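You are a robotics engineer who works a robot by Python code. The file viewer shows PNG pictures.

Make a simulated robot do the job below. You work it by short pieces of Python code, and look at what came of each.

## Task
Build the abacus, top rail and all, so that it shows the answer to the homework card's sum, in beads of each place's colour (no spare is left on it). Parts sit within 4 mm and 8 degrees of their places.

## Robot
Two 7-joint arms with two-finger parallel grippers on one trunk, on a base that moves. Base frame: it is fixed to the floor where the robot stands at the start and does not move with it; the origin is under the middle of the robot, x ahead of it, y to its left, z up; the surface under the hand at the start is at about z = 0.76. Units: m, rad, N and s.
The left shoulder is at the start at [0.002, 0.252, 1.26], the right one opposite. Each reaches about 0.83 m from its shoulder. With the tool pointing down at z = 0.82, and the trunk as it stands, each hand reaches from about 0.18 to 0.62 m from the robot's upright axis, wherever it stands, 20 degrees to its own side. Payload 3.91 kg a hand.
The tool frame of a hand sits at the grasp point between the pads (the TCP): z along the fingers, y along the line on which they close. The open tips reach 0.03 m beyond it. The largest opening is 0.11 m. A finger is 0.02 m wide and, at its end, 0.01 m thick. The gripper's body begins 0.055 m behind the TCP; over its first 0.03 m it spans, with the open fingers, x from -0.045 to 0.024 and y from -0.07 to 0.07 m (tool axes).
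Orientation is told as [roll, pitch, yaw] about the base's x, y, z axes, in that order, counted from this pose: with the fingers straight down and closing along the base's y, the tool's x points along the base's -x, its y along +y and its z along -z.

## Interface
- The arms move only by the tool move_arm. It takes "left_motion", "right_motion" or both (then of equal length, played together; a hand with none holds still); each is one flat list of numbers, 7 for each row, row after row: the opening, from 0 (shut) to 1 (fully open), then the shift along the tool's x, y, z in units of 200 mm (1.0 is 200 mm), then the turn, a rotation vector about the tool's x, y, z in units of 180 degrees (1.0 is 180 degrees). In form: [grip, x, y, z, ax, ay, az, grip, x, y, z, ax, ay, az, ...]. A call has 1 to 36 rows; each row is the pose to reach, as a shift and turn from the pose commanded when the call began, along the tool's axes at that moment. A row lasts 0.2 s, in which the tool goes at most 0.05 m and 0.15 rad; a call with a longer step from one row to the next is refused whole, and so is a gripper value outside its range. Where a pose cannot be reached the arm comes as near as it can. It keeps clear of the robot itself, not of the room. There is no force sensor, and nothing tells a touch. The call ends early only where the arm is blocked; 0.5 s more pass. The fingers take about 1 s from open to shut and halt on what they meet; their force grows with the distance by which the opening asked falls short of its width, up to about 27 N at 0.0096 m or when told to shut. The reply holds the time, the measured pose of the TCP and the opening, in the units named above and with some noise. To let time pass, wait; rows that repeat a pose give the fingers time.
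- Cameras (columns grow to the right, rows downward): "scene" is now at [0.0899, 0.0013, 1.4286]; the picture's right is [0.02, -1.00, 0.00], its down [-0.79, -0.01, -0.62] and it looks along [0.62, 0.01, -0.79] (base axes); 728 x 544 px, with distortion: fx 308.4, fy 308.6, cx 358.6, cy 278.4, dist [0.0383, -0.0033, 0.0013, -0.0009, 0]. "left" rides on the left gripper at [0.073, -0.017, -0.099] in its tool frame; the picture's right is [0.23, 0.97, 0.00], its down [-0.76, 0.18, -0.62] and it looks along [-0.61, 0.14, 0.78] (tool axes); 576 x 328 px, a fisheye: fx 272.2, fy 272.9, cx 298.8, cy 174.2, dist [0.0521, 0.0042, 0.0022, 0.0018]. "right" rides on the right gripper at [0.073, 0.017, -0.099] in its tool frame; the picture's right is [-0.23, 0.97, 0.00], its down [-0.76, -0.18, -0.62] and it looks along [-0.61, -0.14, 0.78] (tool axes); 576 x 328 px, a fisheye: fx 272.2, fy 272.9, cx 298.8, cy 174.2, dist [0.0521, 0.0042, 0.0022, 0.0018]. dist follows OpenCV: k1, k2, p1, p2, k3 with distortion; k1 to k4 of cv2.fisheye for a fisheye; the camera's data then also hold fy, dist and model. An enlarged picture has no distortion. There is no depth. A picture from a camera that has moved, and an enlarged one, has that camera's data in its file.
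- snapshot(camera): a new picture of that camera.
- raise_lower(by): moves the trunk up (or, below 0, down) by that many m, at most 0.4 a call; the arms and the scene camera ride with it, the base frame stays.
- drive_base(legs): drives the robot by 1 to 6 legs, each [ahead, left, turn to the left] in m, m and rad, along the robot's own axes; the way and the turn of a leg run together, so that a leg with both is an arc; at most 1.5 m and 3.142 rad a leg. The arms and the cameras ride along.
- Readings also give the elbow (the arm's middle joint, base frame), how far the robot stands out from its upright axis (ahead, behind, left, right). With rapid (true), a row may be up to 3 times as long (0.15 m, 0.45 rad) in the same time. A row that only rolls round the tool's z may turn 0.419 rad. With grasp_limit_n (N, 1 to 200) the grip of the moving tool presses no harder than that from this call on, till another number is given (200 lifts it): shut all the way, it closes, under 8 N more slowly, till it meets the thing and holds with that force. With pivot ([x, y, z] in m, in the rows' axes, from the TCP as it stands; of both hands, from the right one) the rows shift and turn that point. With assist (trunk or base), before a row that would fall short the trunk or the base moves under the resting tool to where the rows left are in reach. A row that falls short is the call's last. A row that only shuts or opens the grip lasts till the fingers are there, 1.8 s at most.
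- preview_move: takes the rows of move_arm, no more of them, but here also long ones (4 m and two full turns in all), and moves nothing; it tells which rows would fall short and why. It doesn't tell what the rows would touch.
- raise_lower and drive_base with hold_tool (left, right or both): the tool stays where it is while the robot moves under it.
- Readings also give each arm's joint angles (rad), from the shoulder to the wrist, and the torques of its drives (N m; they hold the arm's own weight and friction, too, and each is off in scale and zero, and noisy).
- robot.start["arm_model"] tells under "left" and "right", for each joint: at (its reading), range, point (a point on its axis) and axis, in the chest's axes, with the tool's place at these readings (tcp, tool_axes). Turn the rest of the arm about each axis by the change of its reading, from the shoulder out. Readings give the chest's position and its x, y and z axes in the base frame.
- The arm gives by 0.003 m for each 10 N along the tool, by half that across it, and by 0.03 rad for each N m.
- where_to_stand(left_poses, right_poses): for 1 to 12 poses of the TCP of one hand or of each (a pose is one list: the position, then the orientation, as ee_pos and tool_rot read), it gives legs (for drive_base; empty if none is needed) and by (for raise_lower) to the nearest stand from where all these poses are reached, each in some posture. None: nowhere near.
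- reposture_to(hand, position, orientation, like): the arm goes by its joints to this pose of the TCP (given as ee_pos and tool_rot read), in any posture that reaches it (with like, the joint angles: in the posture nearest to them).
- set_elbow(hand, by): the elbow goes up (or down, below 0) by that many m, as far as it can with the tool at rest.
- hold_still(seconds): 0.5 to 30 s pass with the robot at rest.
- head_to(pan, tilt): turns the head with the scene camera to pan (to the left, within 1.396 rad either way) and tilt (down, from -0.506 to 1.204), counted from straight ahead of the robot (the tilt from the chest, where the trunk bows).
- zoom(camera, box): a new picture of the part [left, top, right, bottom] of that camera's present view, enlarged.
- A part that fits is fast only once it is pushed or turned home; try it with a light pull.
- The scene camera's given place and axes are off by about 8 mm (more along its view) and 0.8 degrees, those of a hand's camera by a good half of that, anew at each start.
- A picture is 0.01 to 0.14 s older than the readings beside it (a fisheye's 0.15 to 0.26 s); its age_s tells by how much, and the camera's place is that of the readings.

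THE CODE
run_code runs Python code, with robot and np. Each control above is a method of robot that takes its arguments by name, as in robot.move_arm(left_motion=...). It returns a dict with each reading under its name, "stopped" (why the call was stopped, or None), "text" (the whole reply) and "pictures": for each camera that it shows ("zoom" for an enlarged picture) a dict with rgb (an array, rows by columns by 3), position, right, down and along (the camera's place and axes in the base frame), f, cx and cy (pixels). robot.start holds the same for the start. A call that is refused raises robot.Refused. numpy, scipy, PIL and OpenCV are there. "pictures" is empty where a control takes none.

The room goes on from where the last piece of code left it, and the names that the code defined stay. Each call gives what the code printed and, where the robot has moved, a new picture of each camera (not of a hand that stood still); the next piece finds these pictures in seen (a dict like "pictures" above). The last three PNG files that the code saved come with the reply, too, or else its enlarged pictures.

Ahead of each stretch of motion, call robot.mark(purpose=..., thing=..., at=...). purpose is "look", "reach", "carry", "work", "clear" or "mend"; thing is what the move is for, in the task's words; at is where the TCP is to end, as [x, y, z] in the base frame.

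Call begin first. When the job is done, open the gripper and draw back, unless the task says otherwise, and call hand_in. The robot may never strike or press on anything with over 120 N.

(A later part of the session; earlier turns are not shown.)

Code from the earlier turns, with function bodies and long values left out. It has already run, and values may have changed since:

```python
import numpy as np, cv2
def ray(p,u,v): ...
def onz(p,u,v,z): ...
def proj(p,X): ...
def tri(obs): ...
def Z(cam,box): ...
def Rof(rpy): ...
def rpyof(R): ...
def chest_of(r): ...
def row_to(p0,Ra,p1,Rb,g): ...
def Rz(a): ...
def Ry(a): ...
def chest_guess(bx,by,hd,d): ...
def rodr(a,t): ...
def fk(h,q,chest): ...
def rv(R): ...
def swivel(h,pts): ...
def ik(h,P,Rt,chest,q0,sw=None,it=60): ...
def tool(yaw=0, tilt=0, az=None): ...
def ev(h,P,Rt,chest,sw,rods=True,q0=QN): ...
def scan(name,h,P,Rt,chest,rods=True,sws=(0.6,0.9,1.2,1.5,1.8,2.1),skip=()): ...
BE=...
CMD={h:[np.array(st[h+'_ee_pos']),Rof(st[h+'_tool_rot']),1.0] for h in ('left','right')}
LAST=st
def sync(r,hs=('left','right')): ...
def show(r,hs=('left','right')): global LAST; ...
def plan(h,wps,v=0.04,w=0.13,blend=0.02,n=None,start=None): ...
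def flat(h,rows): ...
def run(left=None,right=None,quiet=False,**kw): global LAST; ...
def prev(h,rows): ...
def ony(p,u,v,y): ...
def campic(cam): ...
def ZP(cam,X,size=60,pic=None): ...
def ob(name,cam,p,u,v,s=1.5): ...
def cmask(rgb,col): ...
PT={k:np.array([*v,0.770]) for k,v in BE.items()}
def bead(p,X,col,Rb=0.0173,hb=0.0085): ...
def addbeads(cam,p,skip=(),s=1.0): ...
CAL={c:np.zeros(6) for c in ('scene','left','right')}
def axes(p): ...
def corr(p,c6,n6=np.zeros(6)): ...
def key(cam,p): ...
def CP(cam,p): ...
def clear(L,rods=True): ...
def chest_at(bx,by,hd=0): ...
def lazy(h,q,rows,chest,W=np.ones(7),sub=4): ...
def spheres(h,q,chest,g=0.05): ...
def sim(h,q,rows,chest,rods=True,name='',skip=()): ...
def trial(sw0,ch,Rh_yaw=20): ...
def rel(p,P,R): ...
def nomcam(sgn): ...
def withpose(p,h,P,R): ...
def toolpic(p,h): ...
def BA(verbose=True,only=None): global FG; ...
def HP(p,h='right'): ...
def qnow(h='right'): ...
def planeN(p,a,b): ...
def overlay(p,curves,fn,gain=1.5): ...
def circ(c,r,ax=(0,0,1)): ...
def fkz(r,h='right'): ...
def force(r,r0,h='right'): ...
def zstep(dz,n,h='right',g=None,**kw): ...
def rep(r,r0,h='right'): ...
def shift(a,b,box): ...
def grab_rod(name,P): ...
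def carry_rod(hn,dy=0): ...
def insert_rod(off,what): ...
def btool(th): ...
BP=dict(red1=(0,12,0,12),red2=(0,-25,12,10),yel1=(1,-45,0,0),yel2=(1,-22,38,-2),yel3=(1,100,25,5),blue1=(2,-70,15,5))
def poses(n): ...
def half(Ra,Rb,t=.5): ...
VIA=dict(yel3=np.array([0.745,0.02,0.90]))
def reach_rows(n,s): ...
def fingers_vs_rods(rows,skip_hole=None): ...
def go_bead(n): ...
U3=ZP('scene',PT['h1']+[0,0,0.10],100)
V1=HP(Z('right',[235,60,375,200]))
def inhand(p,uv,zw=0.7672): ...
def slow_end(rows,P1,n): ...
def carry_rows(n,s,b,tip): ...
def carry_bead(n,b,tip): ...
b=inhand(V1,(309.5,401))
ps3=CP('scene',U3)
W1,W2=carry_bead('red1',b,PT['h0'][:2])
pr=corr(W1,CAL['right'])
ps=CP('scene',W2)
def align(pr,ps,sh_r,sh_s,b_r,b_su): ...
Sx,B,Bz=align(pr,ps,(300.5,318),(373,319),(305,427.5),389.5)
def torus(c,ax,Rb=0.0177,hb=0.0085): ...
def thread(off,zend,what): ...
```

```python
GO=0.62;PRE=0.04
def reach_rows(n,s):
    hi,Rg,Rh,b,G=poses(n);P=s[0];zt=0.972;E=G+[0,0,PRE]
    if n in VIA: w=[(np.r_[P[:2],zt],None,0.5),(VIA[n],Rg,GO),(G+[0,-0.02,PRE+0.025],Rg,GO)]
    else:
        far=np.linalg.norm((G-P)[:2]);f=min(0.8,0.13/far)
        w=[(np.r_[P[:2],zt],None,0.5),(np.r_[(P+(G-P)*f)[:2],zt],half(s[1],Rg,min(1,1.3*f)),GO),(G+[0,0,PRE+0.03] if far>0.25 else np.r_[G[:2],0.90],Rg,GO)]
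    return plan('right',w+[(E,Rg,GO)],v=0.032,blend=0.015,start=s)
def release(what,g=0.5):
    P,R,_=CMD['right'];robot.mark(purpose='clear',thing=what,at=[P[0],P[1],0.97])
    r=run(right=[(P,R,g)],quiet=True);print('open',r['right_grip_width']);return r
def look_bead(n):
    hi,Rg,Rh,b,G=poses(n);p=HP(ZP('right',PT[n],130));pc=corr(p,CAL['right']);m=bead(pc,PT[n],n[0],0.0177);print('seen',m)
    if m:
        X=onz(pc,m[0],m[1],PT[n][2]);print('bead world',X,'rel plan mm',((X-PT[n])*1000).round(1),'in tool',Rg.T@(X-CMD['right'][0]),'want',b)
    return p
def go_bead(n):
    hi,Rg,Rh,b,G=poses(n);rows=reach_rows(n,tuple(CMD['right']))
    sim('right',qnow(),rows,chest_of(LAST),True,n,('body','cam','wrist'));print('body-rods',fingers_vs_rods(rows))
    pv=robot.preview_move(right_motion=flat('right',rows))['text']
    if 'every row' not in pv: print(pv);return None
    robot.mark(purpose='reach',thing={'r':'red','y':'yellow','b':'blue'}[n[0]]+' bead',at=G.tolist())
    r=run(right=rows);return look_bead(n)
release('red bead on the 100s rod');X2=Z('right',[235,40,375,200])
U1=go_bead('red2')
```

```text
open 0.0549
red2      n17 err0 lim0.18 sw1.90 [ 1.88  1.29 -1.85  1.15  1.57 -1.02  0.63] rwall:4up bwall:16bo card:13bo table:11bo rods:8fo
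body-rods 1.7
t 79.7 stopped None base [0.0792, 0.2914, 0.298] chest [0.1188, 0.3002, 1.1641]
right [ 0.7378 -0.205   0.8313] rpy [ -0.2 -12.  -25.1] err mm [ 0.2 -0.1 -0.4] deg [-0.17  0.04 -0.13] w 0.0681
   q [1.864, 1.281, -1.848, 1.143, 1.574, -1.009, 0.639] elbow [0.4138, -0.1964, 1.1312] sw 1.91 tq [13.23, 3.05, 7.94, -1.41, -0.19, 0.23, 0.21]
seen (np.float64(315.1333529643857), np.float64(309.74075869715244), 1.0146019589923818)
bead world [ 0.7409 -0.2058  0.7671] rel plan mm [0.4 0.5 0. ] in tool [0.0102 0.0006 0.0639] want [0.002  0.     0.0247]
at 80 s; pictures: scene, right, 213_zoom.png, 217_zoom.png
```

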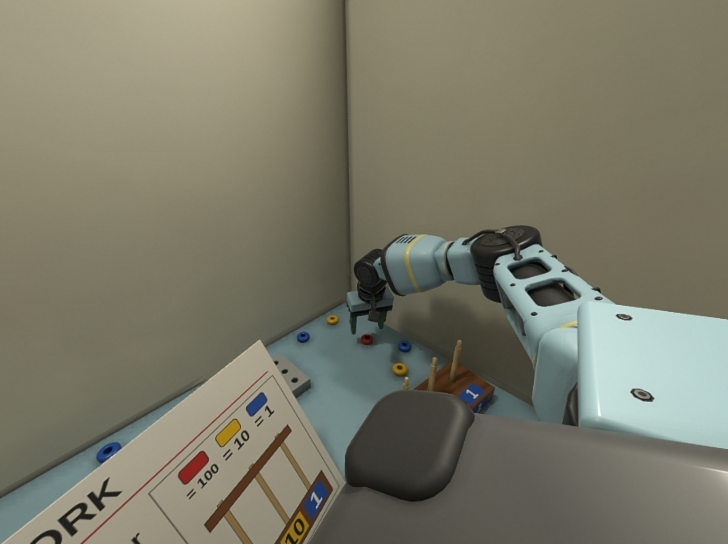

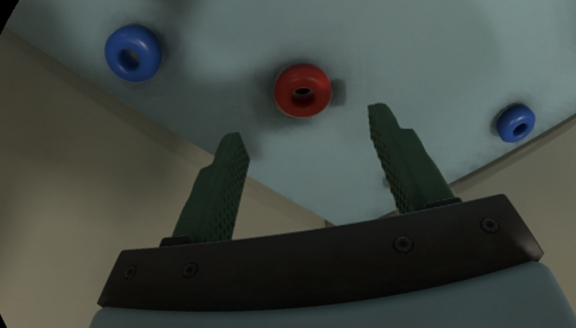

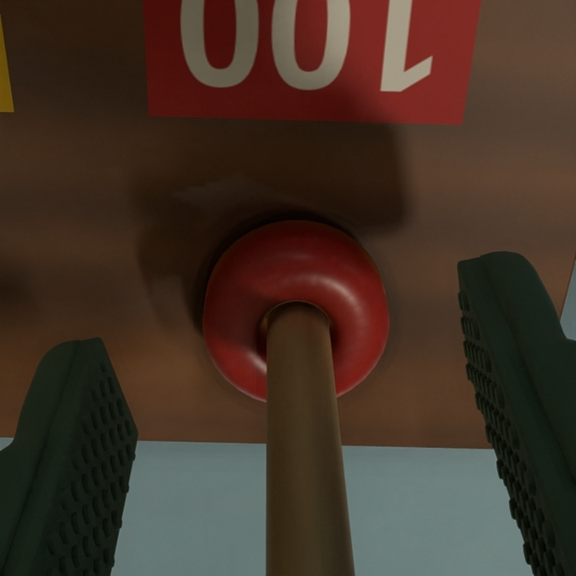

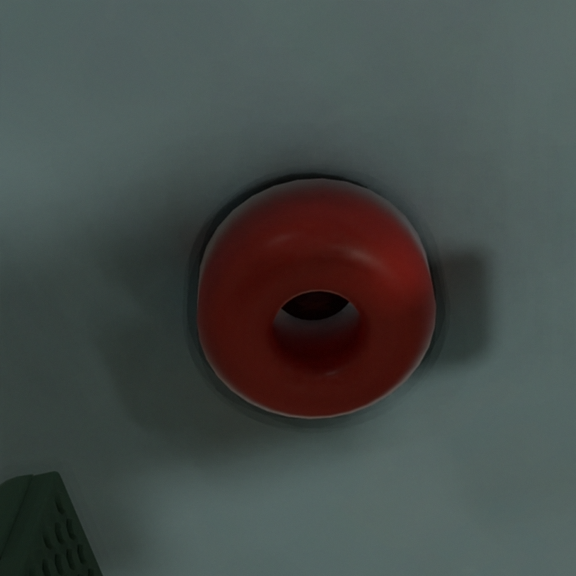

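```python
def down_bead(n,g=0.55,dz=0.0005):
    hi,Rg,Rh,b,G=poses(n);P=CMD['right'][0].copy();G=G+[0,0,dz];N=6
    rows=[(P+(G-P)*(0.5-0.5*np.cos(np.pi*(i+1)/N)),Rg,GO) for i in range(N)]
    r=run(right=rows);return look_bead(n)
U2=down_bead('red2');U3=ZP('scene',PT['red2']+[0,0,0.02],64)
```

```text
t 81.2 stopped None base [0.0792, 0.2914, 0.298] chest [0.1189, 0.3002, 1.164]
right [ 0.7373 -0.2048  0.7917] rpy [ -0.2 -12.  -25.2] err mm [-0.3  0.1 -0.5] deg [-0.17  0.04 -0.25] w 0.0681
   q [1.763, 1.229, -1.845, 1.066, 1.614, -0.918, 0.616] elbow [0.4223, -0.1832, 1.1151] sw 1.98 tq [13.22, 3.99, 7.5, -1.61, -0.12, 0.22, 0.17]
seen (np.float64(316.4550995026013), np.float64(289.84460151558125), 1.001906322296406)
bead world [ 0.7389 -0.2057  0.7671] rel plan mm [-1.6  0.6  0. ] in tool [ 0.0038 -0.0002  0.0248] want [0.002  0.     0.0247]
at 81 s; pictures: scene, right, 221_zoom.png, 223_zoom.png
```

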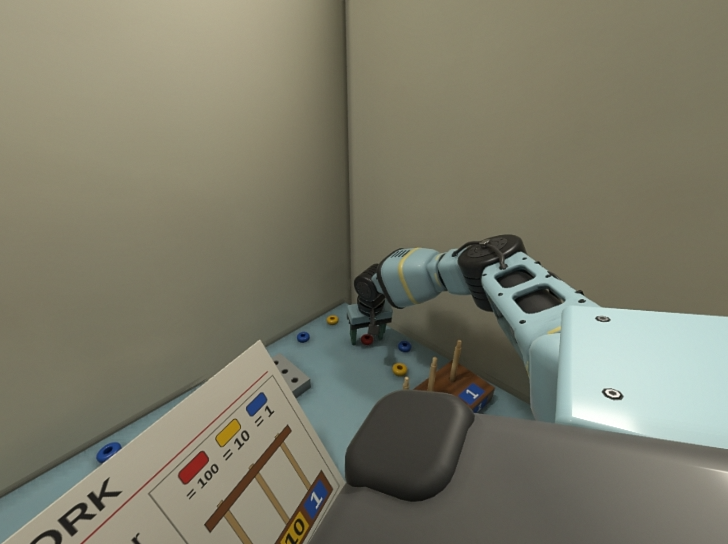

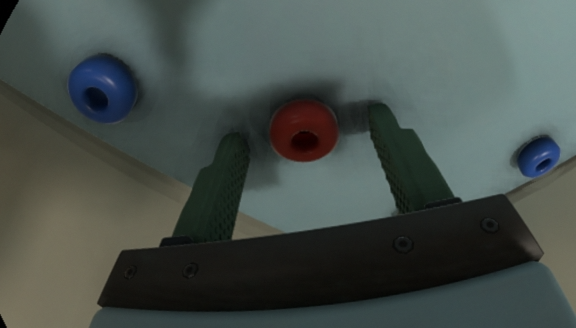

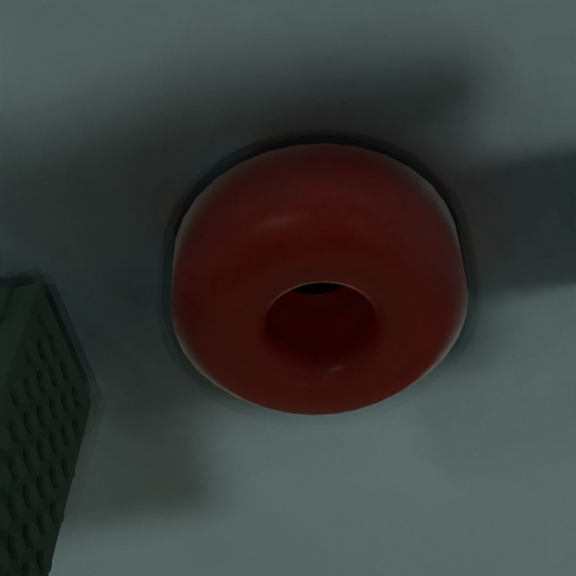

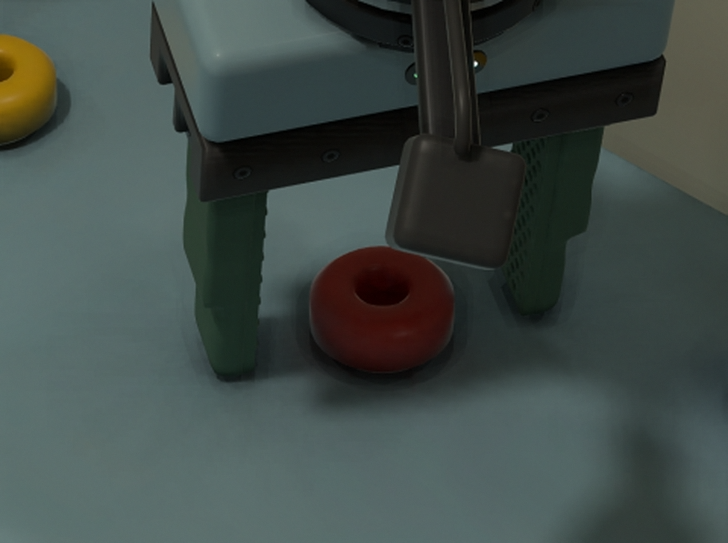

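```python
def close_bead(n):
    P,R,_=CMD['right'];r=run(right=[(P,R,0.0)],quiet=True,grasp_limit_n=10);print('w',r['right_grip_width'],r['stopped'])
    p=HP(Z('right',[235,60,375,200]));pc=corr(withpose(p,'right',P,R),CAL['right']);m=bead(pc,PT[n],n[0],0.0177);print('seen',m)
    bb=inhand(p,m[:2]) if m else None;print('in hand',bb);return p,bb
V1,b=close_bead('red2')
```

```text
w 0.0345 None
seen (np.float64(283.062446204291), np.float64(319.2334484636559), 1.0287398279877165)
in hand [ 0.0026 -0.0001  0.025 ]
at 84 s; pictures: scene, right, 226_zoom.png
```

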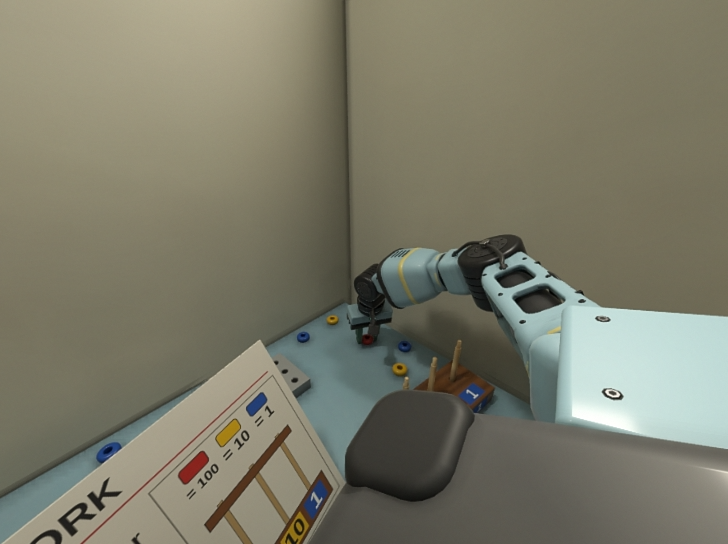

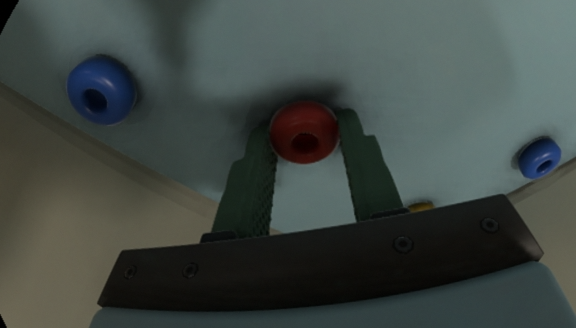

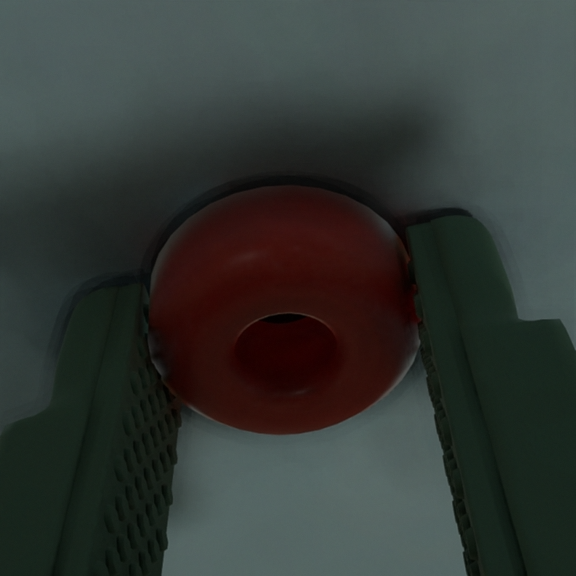

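```python
W1,W2=carry_bead('red2',b,[0.4916,-0.0713])
pr=corr(W1,CAL['right']);Bp=CMD['right'][0]+CMD['right'][1]@b;m=bead(pr,Bp,'r',0.0177);print(m,proj(pr,Bp))
```

```text
red2      n18 err0 lim0.08 sw1.57 [ 2.08  1.97 -1.69  2.43  1.4  -1.39  0.6 ] rwall:4up bwall:16bo card:17bo table:8bo rods:8fo
t 88.3 stopped None base [0.0792, 0.2914, 0.298] chest [0.1195, 0.3001, 1.1621]
right [ 0.4879 -0.072   0.9544] rpy [  0.1 -12.3   9.7] err mm [-1.1 -0.3  0.4] deg [ 0.1  -0.25 -0.3 ] w 0.0345
   q [2.147, 1.977, -1.724, 2.431, 1.396, -1.414, 0.593] elbow [0.2031, -0.2661, 1.1355] sw 1.53 tq [1.01, -1.12, 7.86, 0.53, -0.18, 0.26, 0.2]
(np.float64(280.28488010778017), np.float64(354.61834943624797), 1.0595990022674773) [286.0807 356.0519]
at 88 s; pictures: scene, right, 230_zoom.png, 232_zoom.png
```

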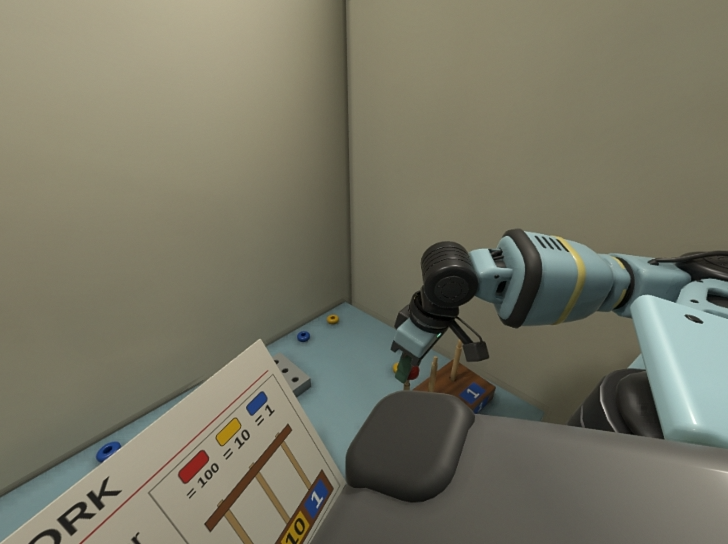

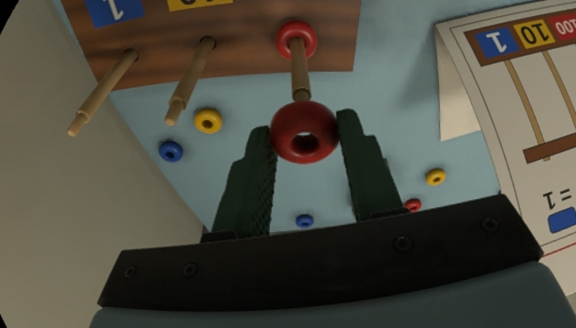

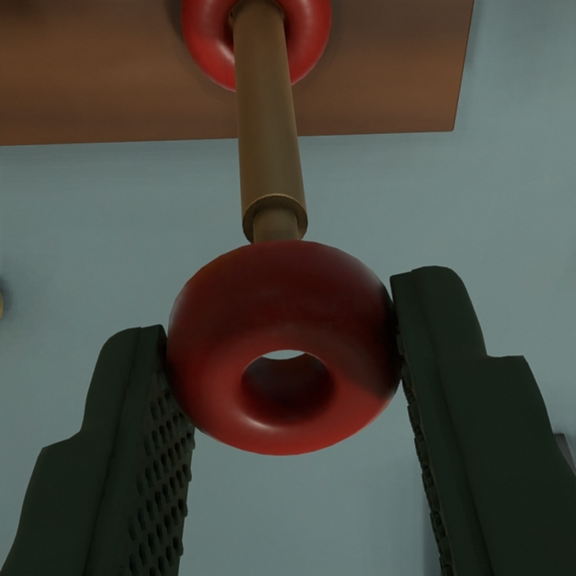

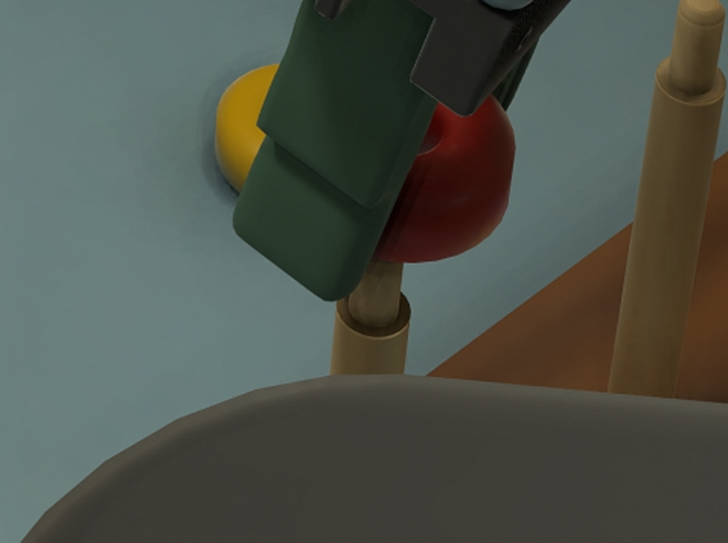

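```python
pr=corr(W1,CAL['right']);ps=CP('scene',W2)
Sx,B,Bz=align(pr,ps,(275.5,222),(373,314),(284,347.5),398.5)
off=((B+Bz)/2-Sx)[:2];print(off*1000)
if np.abs(off).max()<0.0025:
    r=thread(off,0.846,'second red bead down the 100s rod');X1=HP(Z('right',[235,40,375,200]))
```

```text
shoulder (array([ 0.4912, -0.0711,  0.8941]), [0.0001, 0.0001])
shoulder(z known) [ 0.4906 -0.0711  0.8948] bead two views [ 0.489  -0.0716  0.9299] v 161.0 bead one view [ 0.4898 -0.0716  0.929 ] off mm [-1.6 -0.4] [-0.8 -0.4]
[-1.2088 -0.4156]
cmd z 0.8710 read [ 0.4895 -0.0722  0.8726] fk d [ -0.2   2.3 -82.1] F [-1.5  0.5  1.3] rot [ 0.15 -0.18  0.17] w 0.0345 None
at 91 s; pictures: scene, right, 235_zoom.png
```

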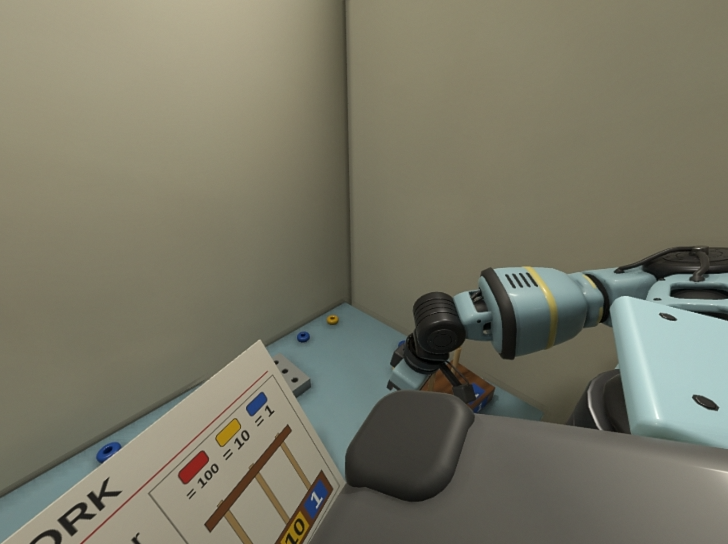

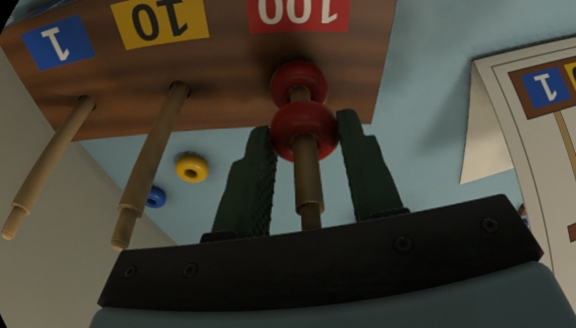

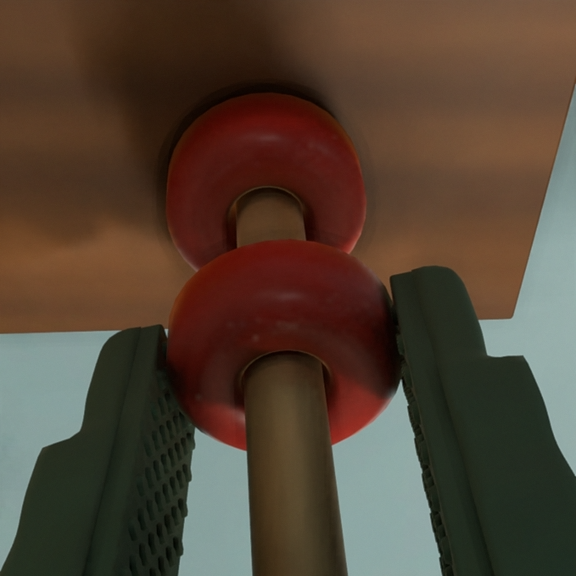

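```python
release('second red bead on the 100s rod');X2=Z('right',[235,40,375,200]);BE.pop('red2',None)
U1=go_bead('yel1');U3=ZP('scene',PT['h1']+[0.03,0,0.14],170)
```

```text
open 0.0553
yel1      n18 err0 lim0.10 sw1.88 [ 1.97  1.59 -1.94  1.6   1.56 -1.16  1.09] rwall:4up bwall:27bo card:14bo table:11bo rods:6fo
body-rods 2.0
t 95.7 stopped None base [0.0792, 0.2914, 0.298] chest [0.1189, 0.2994, 1.1621]
right [ 0.602  -0.1888  0.8292] rpy [ -0.3   0.  -45. ] err mm [-1.   1.3 -1.1] deg [-0.24  0.24 -0.03] w 0.0673
   q [1.878, 1.592, -1.854, 1.606, 1.557, -1.162, 1.101] elbow [0.3243, -0.2467, 1.1434] sw 1.88 tq [8.05, 2.78, 9.02, -0.21, -0.06, 0.07, 0.2]
seen (np.float64(305.11052953194655), np.float64(279.5476770303886), 1.02075709084563)
bead world [ 0.6007 -0.1881  0.7671] rel plan mm [-2.3  2.   0. ] in tool [ 0.003  -0.0002  0.0632] want [0.     0.     0.0232]
at 96 s; pictures: scene, right, 238_zoom.png, 242_zoom.png, 244_zoom.png
```

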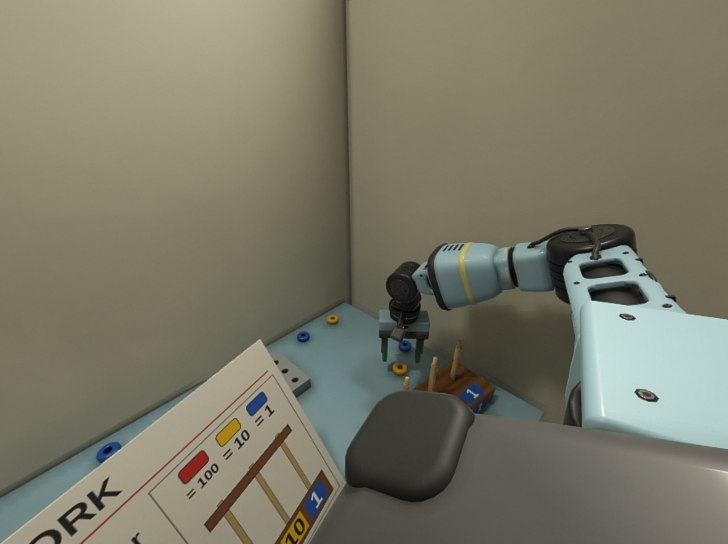

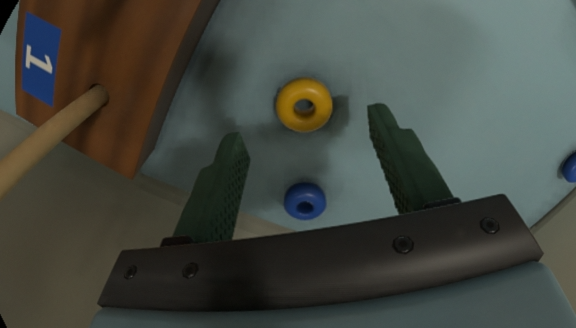

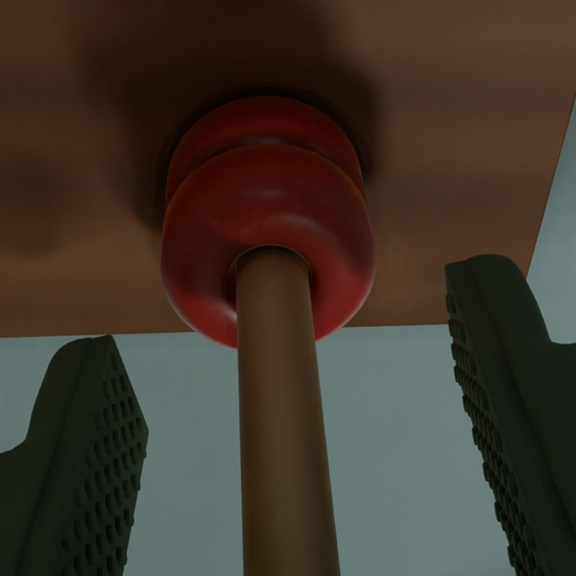

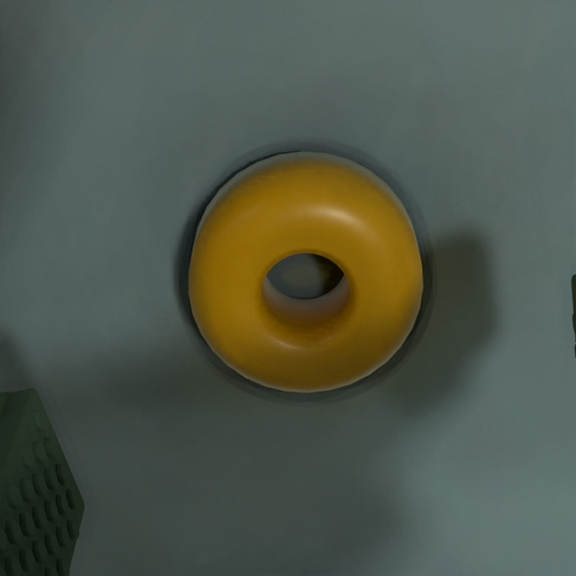

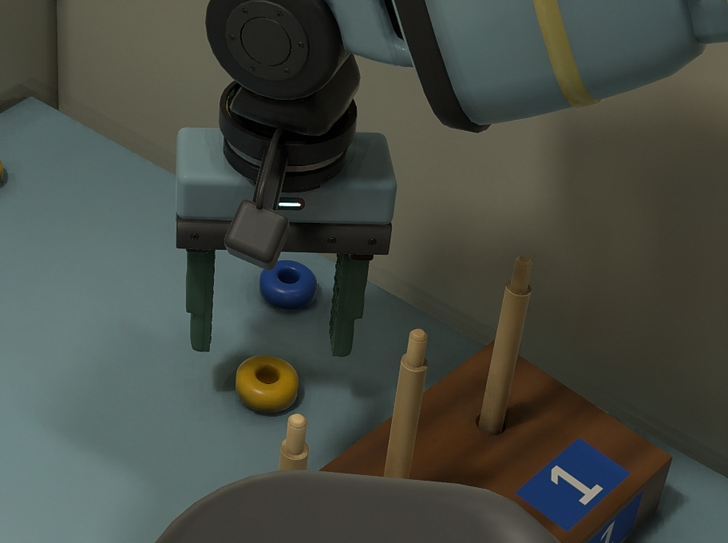

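```python
def take(n,dz=0.0007,dxy=(0,0)):
    hi,Rg,Rh,b,G=poses(n);P=CMD['right'][0].copy();G=G+[*dxy,dz];N=6
    r=run(right=[(P+(G-P)*(0.5-0.5*np.cos(np.pi*(i+1)/N)),Rg,GO) for i in range(N)])
    p=Z('right',[235,60,375,200]);m=bead(corr(withpose(p,'right',G,Rg),CAL['right']),PT[n],n[0],0.0177)
    bb=inhand(p,m[:2]) if m else None;print('before closing',bb,'want',b)
    if bb is None or abs(bb[0]-b[0])>0.0035 or abs(bb[1])>0.003: return p,None
    return close_bead(n)
V1,b=take('yel1',0.001,(-0.0005,0.0005))
```

```text
t 97.4 stopped None base [0.0792, 0.2914, 0.298] chest [0.1188, 0.2995, 1.1621]
right [ 0.6016 -0.1886  0.792 ] rpy [ -0.3   0.  -45. ] err mm [-0.9  1.   0.7] deg [-0.24  0.24 -0.03] w 0.0673
   q [1.799, 1.538, -1.895, 1.55, 1.573, -1.042, 1.098] elbow [0.3416, -0.243, 1.1369] sw 1.98 tq [8.38, 3.85, 8.54, -0.78, 0.1, -0.06, 0.12]
before closing [-0.0012 -0.0005  0.0241] want [0.     0.     0.0232]
w 0.0349 None
seen (np.float64(286.5115411619725), np.float64(342.22260448581244), 1.0487951854345663)
in hand [-0.0005 -0.0003  0.0241]
at 100 s; pictures: scene, right, 247_zoom.png, 249_zoom.png
```

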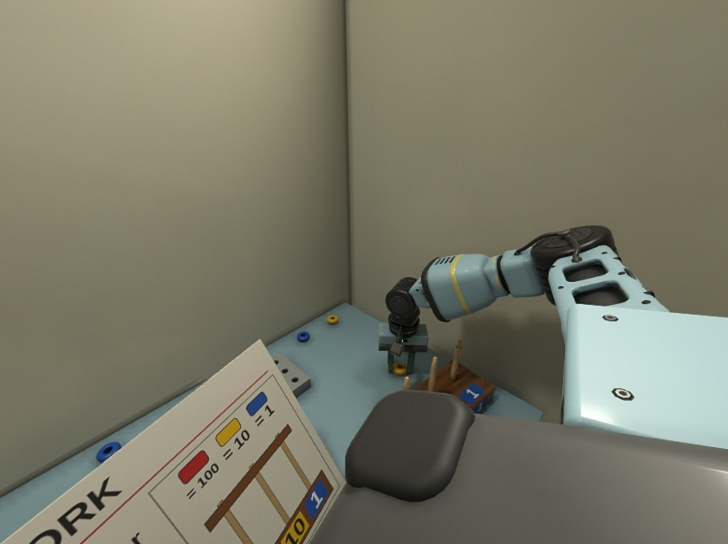

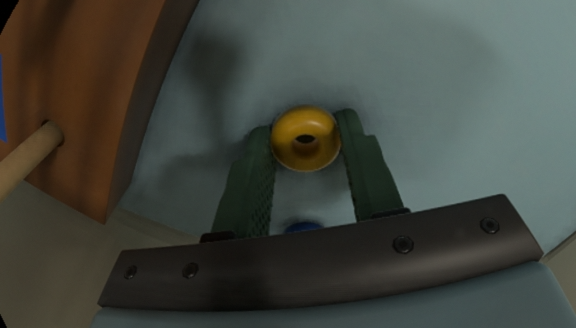

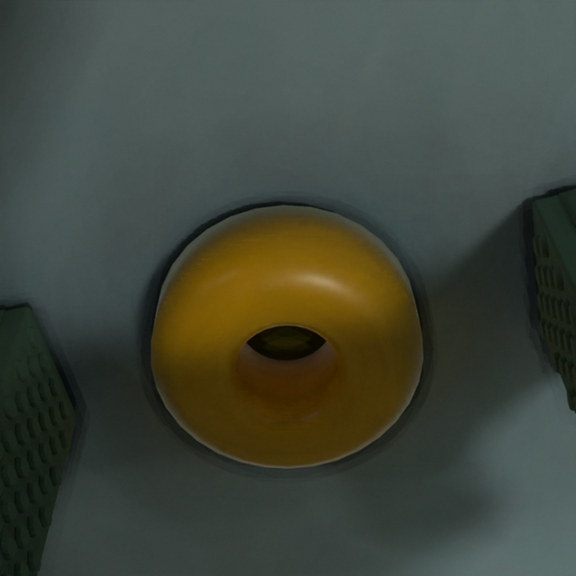

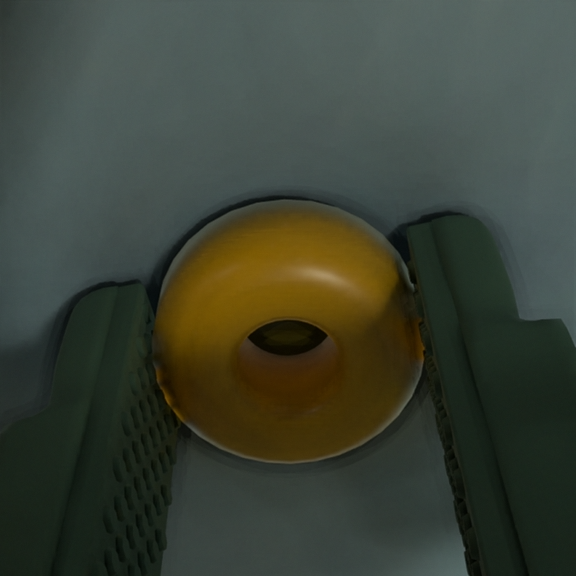

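```python
BE.pop('yel1',None)
W1,W2=carry_bead('yel1',b,[0.4882,-0.1508])
```

```text
yel1      n17 err0 lim0.34 sw1.58 [ 2.03  1.98 -1.62  2.18  1.55 -1.55  0.5 ] rwall:4up bwall:27bo card:19ca table:8bo rods:4fo
t 104.2 stopped None base [0.0792, 0.2914, 0.298] chest [0.1187, 0.302, 1.164]
right [ 0.4881 -0.1511  0.952 ] rpy [0.1 0.1 0.3] err mm [ 0.4 -0.6 -1.1] deg [0.06 0.06 0.29] w 0.0349
   q [2.009, 1.977, -1.618, 2.169, 1.546, -1.536, 0.487] elbow [0.2036, -0.2689, 1.1524] sw 1.59 tq [1.31, 0.47, 8.81, 0.18, -0.03, 0.06, 0.19]
at 104 s; pictures: scene, right, 253_zoom.png, 255_zoom.png
```

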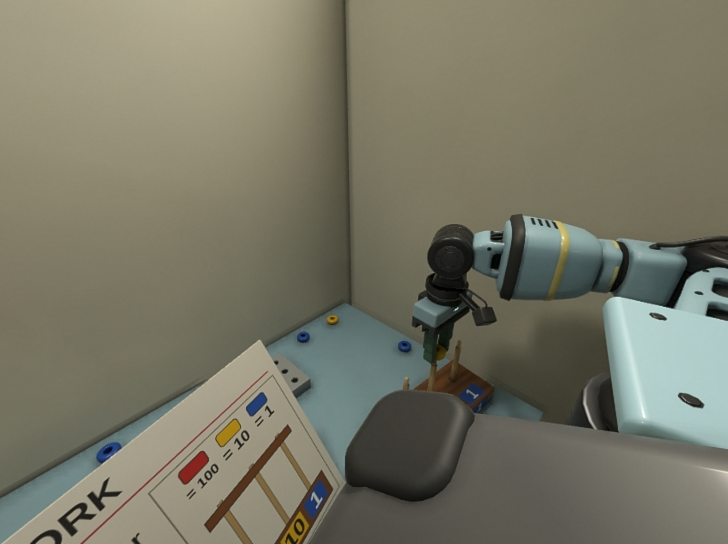

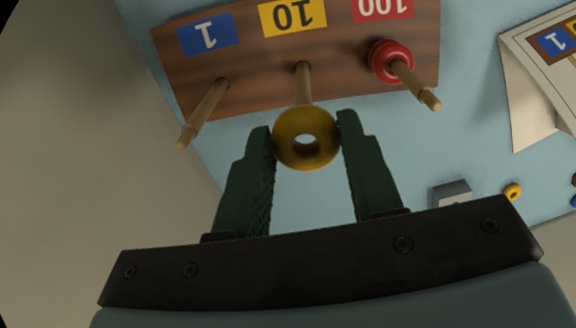

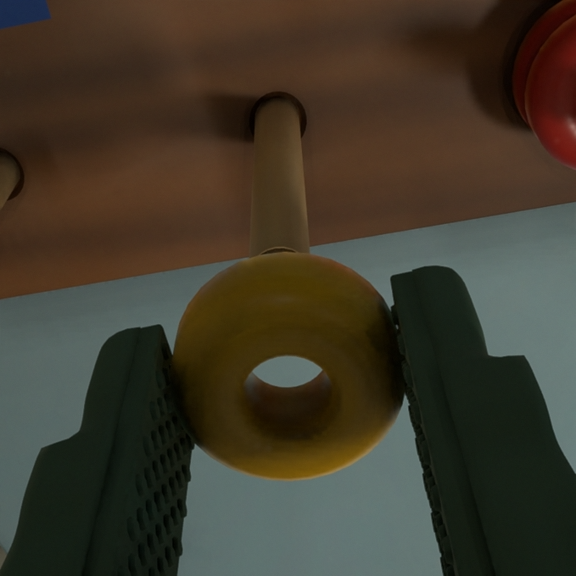

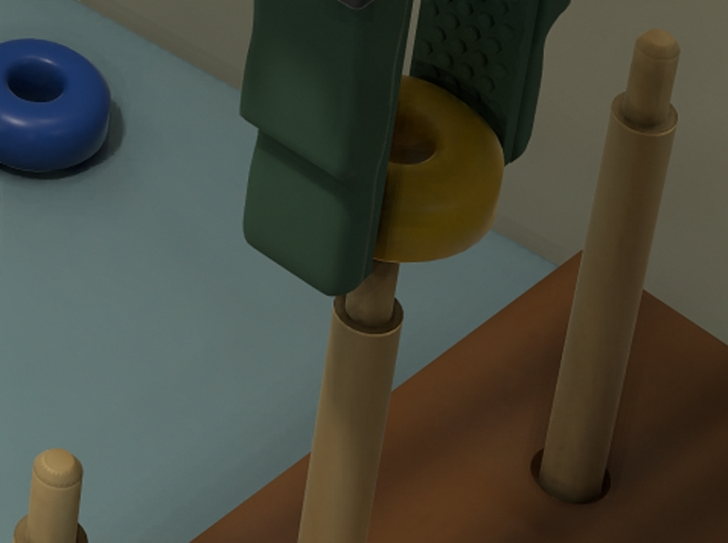

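```python
pr=corr(W1,CAL['right']);ps=CP('scene',W2)
Sx,B,Bz=align(pr,ps,(280,274),(368.5,311),(289,366.5),395.5)
off=((B+Bz)/2-Sx)[:2];print(off*1000)
if np.abs(off).max()<0.0025:
    r=thread(off,0.846,'yellow bead down the 10s rod');X1=HP(Z('right',[235,40,375,200]))
```

```text
shoulder (array([ 0.4872, -0.1509,  0.895 ]), [0.0004, 0.0004])
shoulder(z known) [ 0.4869 -0.1509  0.8948] bead two views [ 0.4852 -0.1495  0.9309] v 164.0 bead one view [ 0.4863 -0.1497  0.929 ] off mm [-1.6  1.4] [-0.5  1.2]
[-1.0934  1.3438]
cmd z 0.8701 read [ 0.4883 -0.1521  0.8712] fk d [  0.2  -1.9 -82.3] F [-1.5 -0.2  1.1] rot [0.06 0.   0.17] w 0.0349 None
at 107 s; pictures: scene, right, 258_zoom.png
```

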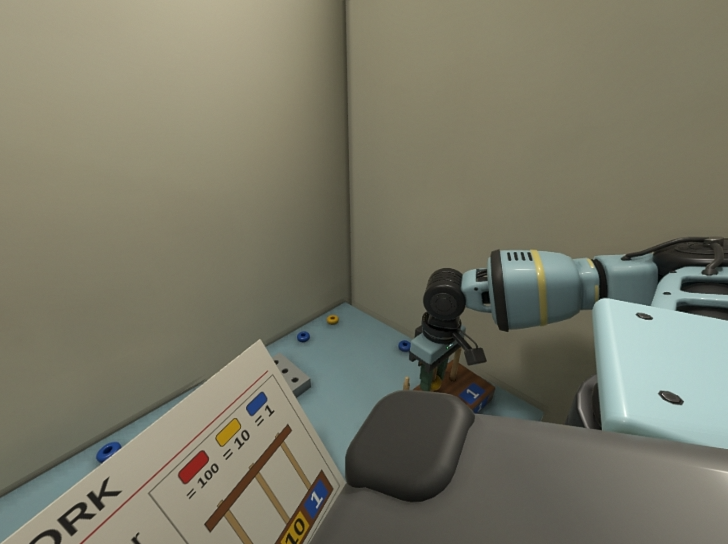

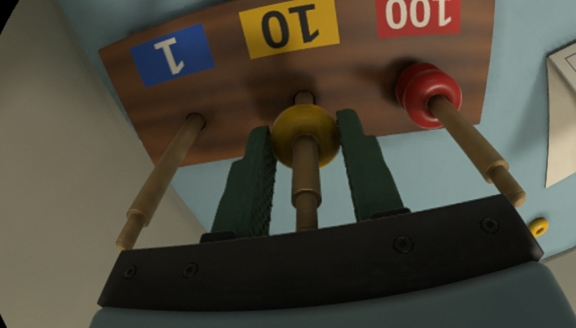

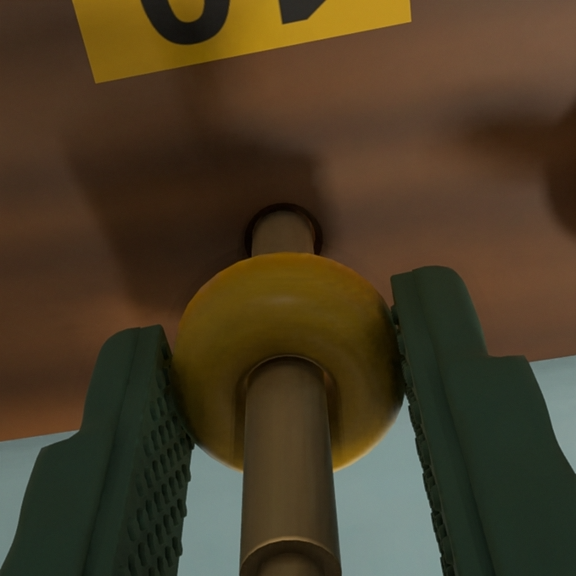

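```python
release('yellow bead on the 10s rod');X2=Z('right',[235,40,375,200])
U1=go_bead('yel2');U3=ZP('scene',PT['yel2']+[-0.07,0.03,0.05],110)
```

```text
open 0.0546
yel2      n19 err0 lim0.35 sw1.90 [ 1.73  1.01 -1.75  0.81  1.27 -0.62  0.78] rwall:4up bwall:6bo card:19fo table:7ca rods:8fo
body-rods 2.4
t 112.2 stopped None base [0.0792, 0.2914, 0.298] chest [0.1181, 0.3015, 1.1647]
right [ 0.8673 -0.183   0.8312] rpy [  0.1 -37.9 -22. ] err mm [0.6 1.6 1.1] deg [0.11 0.03 0.07] w 0.0684
   q [1.726, 1.007, -1.747, 0.805, 1.274, -0.616, 0.773] elbow [0.471, -0.1316, 1.0949] sw 1.90 tq [17.03, 3.95, 6.75, -1.9, -0.34, 0.46, 0.24]
seen (np.float64(320.1738658084826), np.float64(304.75352842762385), 1.0541283277530114)
bead world [ 0.876  -0.1876  0.7672] rel plan mm [-1.3  1.2  0. ] in tool [0.031  0.0007 0.0556] want [0.005  0.     0.0251]
at 112 s; pictures: scene, right, 261_zoom.png, 265_zoom.png, 267_zoom.png
```

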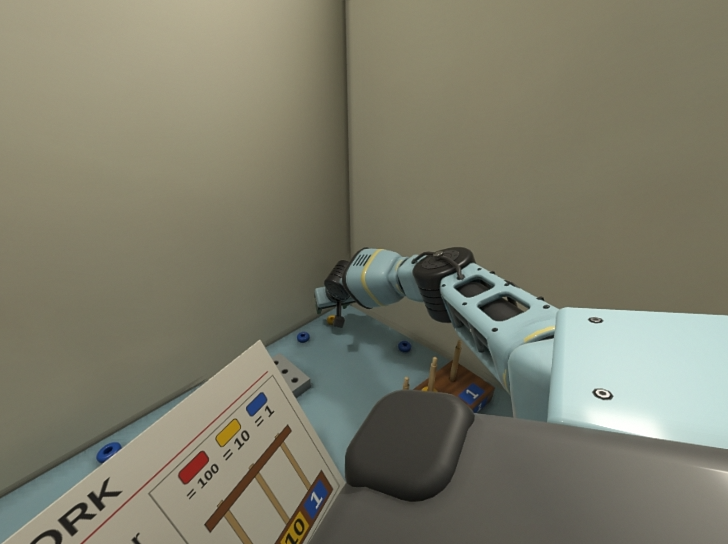

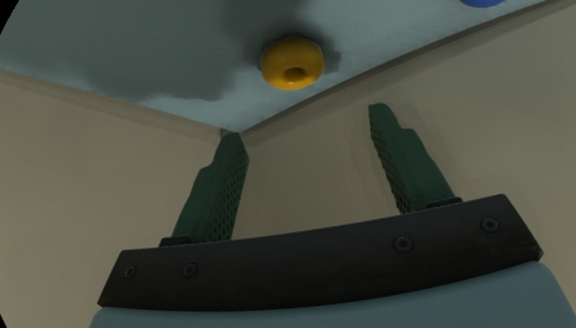

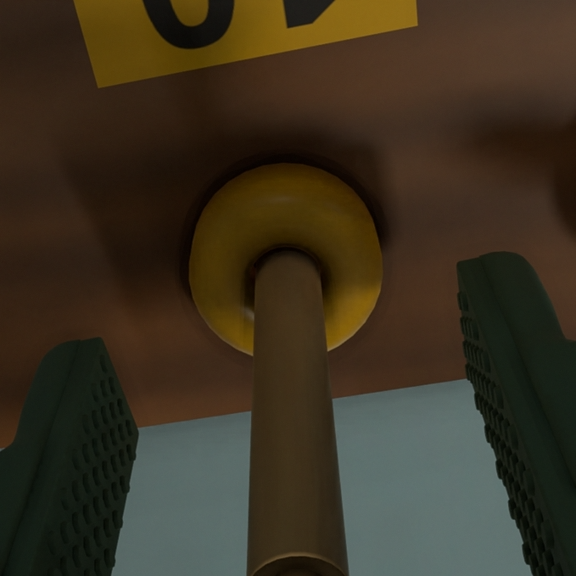

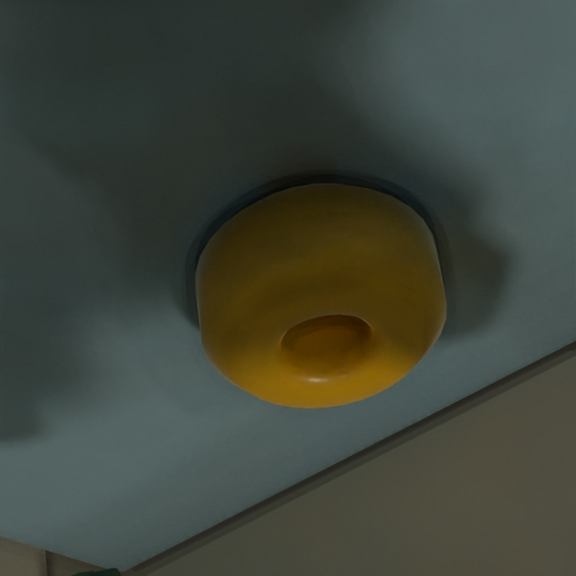

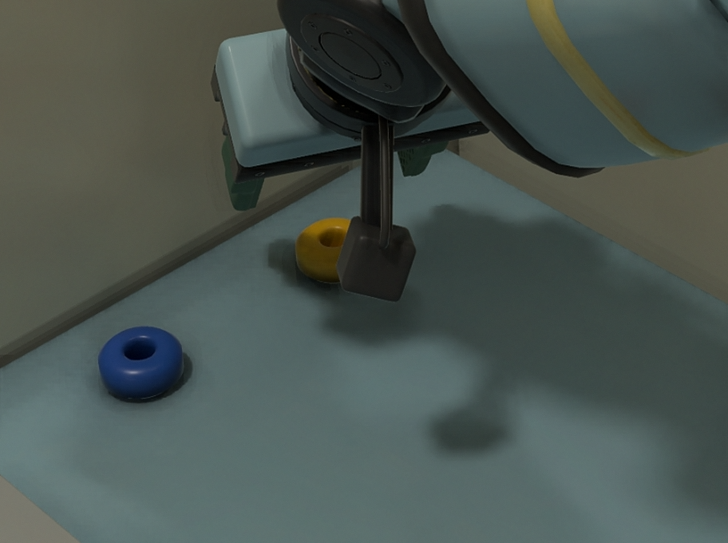

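```python
V1,b=take('yel2',0.0003,(-0.0004,0.0004));U3=ZP('scene',PT['yel2']+[-0.02,0.01,0.02],64)
```

```text
t 113.7 stopped None base [0.0792, 0.2914, 0.298] chest [0.1181, 0.3013, 1.1647]
right [ 0.8667 -0.1835  0.7911] rpy [  0.1 -37.8 -22. ] err mm [0.4 0.7 0.7] deg [0.17 0.19 0.07] w 0.0684
   q [1.625, 0.927, -1.712, 0.663, 1.333, -0.541, 0.709] elbow [0.4775, -0.1111, 1.0702] sw 1.93 tq [17.45, 5.21, 5.51, -2.29, -0.29, 0.56, 0.22]
before closing [0.007  0.0004 0.0239] want [0.005  0.     0.0251]
w 0.0349 None
seen (np.float64(279.83983414253726), np.float64(302.2860328321479), 1.054093894715828)
in hand [0.0049 0.     0.0255]
at 117 s; pictures: scene, right, 270_zoom.png, 272_zoom.png, 274_zoom.png
```

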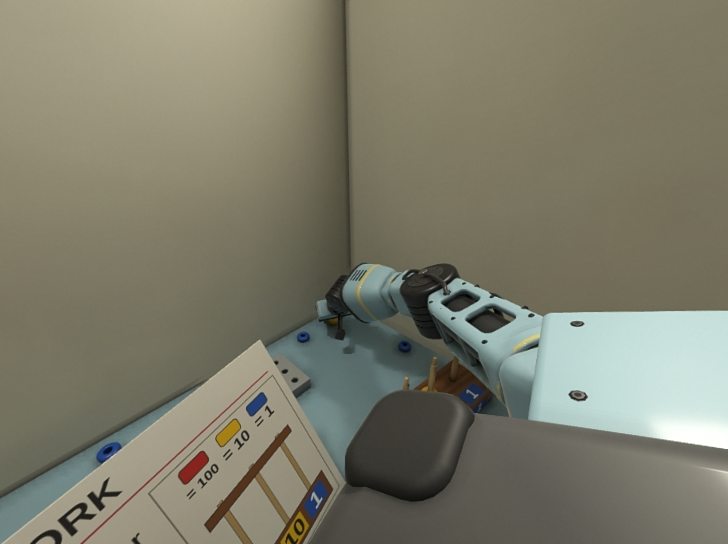

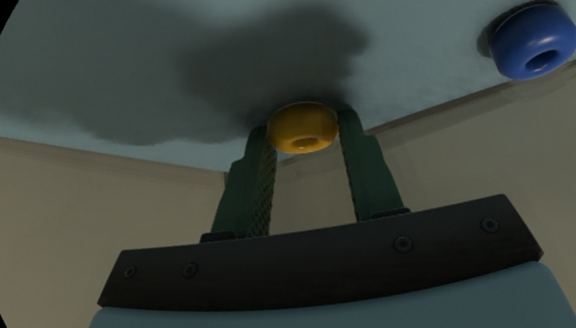

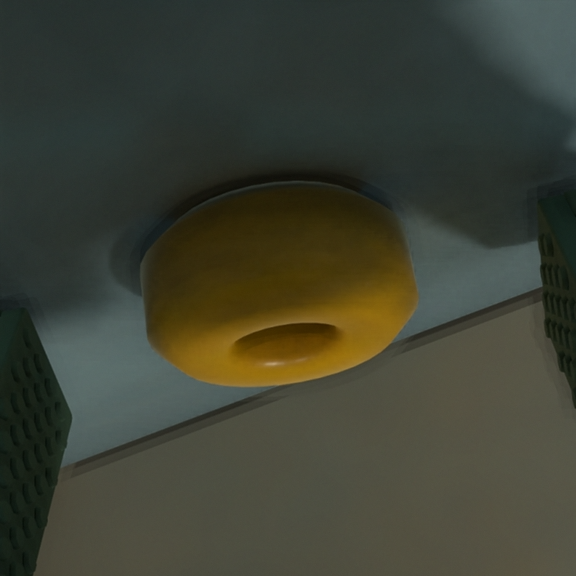

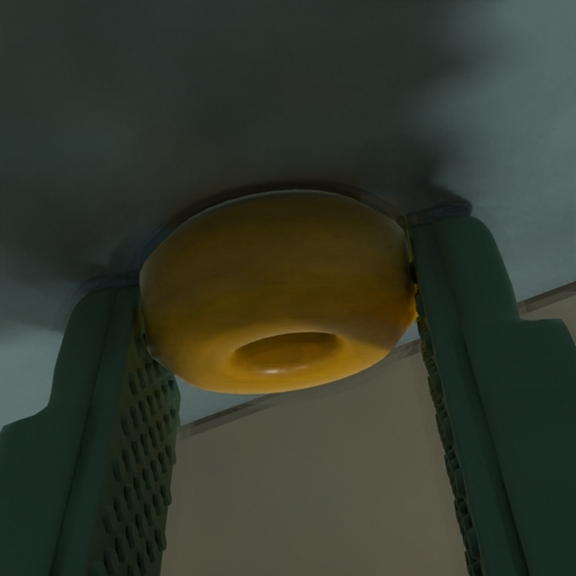

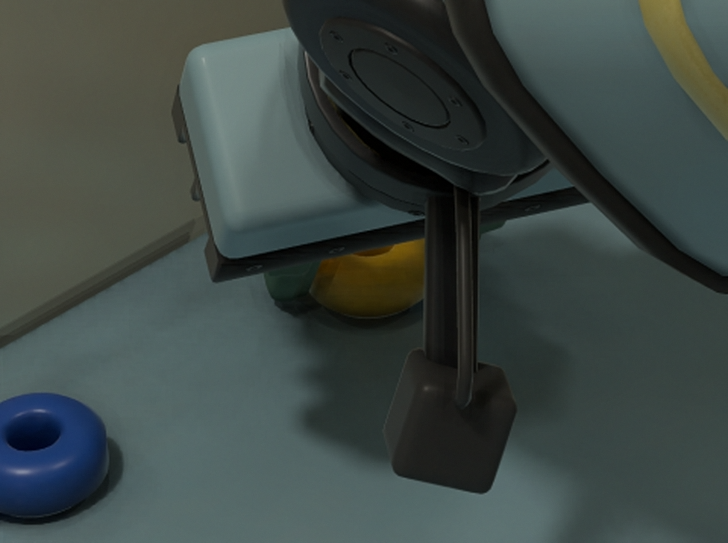

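```python
BE.pop('yel2',None);b=np.array([0.0053,0,0.0252])
LEAD=dict(yel2=0.2,blue1=0.13)
def carry_rows(n,s,b,tip):
    hi,Rg,Rh,_,G=poses(n);P=s[0];T=np.r_[tip[:2],0.929]-Rh@b;far=np.linalg.norm((T-P)[:2]);f=1-min(0.85,LEAD.get(n,0.11)/far)
    if n in VIA: w=[(P+[0,-0.003,0.05],None,0),(VIA[n],None,0),(T+[0.13,0.06,0.022],half(Rg,Rh,.7),0)]
    else: w=[(P+[0,0,0.05 if far>0.25 else 0.1],None,0),(np.r_[(P+(T-P)*f)[:2],T[2]+0.022],half(Rg,Rh,max(0,1.3*f-0.3)),0)]
    rows=plan('right',w+[(T+[0,0,0.018],Rh,0)],v=0.03,blend=0.012,start=s)
    return slow_end(rows,T,3)
BP['yel2']=(1,-22,38,3)
rows=carry_rows('yel2',tuple(CMD['right']),b,[0.4878,-0.1512]);print(fingers_vs_rods(rows))
full=rows+plan('right',[(rows[-1][0]-[0,0,0.10],None,0)],v=0.02,start=rows[-1]);print(fingers_vs_rods(full));sim('right',qnow(),full,chest_of(LAST),True,'all',('body','cam','wrist'))
W1,W2=carry_bead('yel2',b,[0.4878,-0.1512])
```

```text
5.9
1.4
all       n30 err0 lim0.05 sw1.80 [ 2.09  2.32 -2.19  2.32  0.75 -0.61  0.6 ] rwall:4up bwall:7bo card:18fo table:4ca rods:7fo
yel2      n21 err0 lim0.05 sw1.75 [ 1.9   2.39 -1.76  2.45  1.13 -0.73  0.47] rwall:4up bwall:7bo card:18fo table:4ca rods:7fo
t 121.1 stopped None base [0.0792, 0.2914, 0.298] chest [0.118, 0.3012, 1.1652]
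right [ 0.4772 -0.1516  0.9536] rpy [  0.1 -38.    3. ] err mm [0.7 0.2 1.5] deg [ 0.05 -0.04  0.01] w 0.0349
   q [1.946, 2.393, -1.772, 2.45, 1.129, -0.764, 0.457] elbow [0.068, -0.2366, 1.1657] sw 1.71 tq [-4.74, 0.48, 7.48, 0.6, -0.25, 0.63, 0.16]
at 121 s; pictures: scene, right, 278_zoom.png, 280_zoom.png
```

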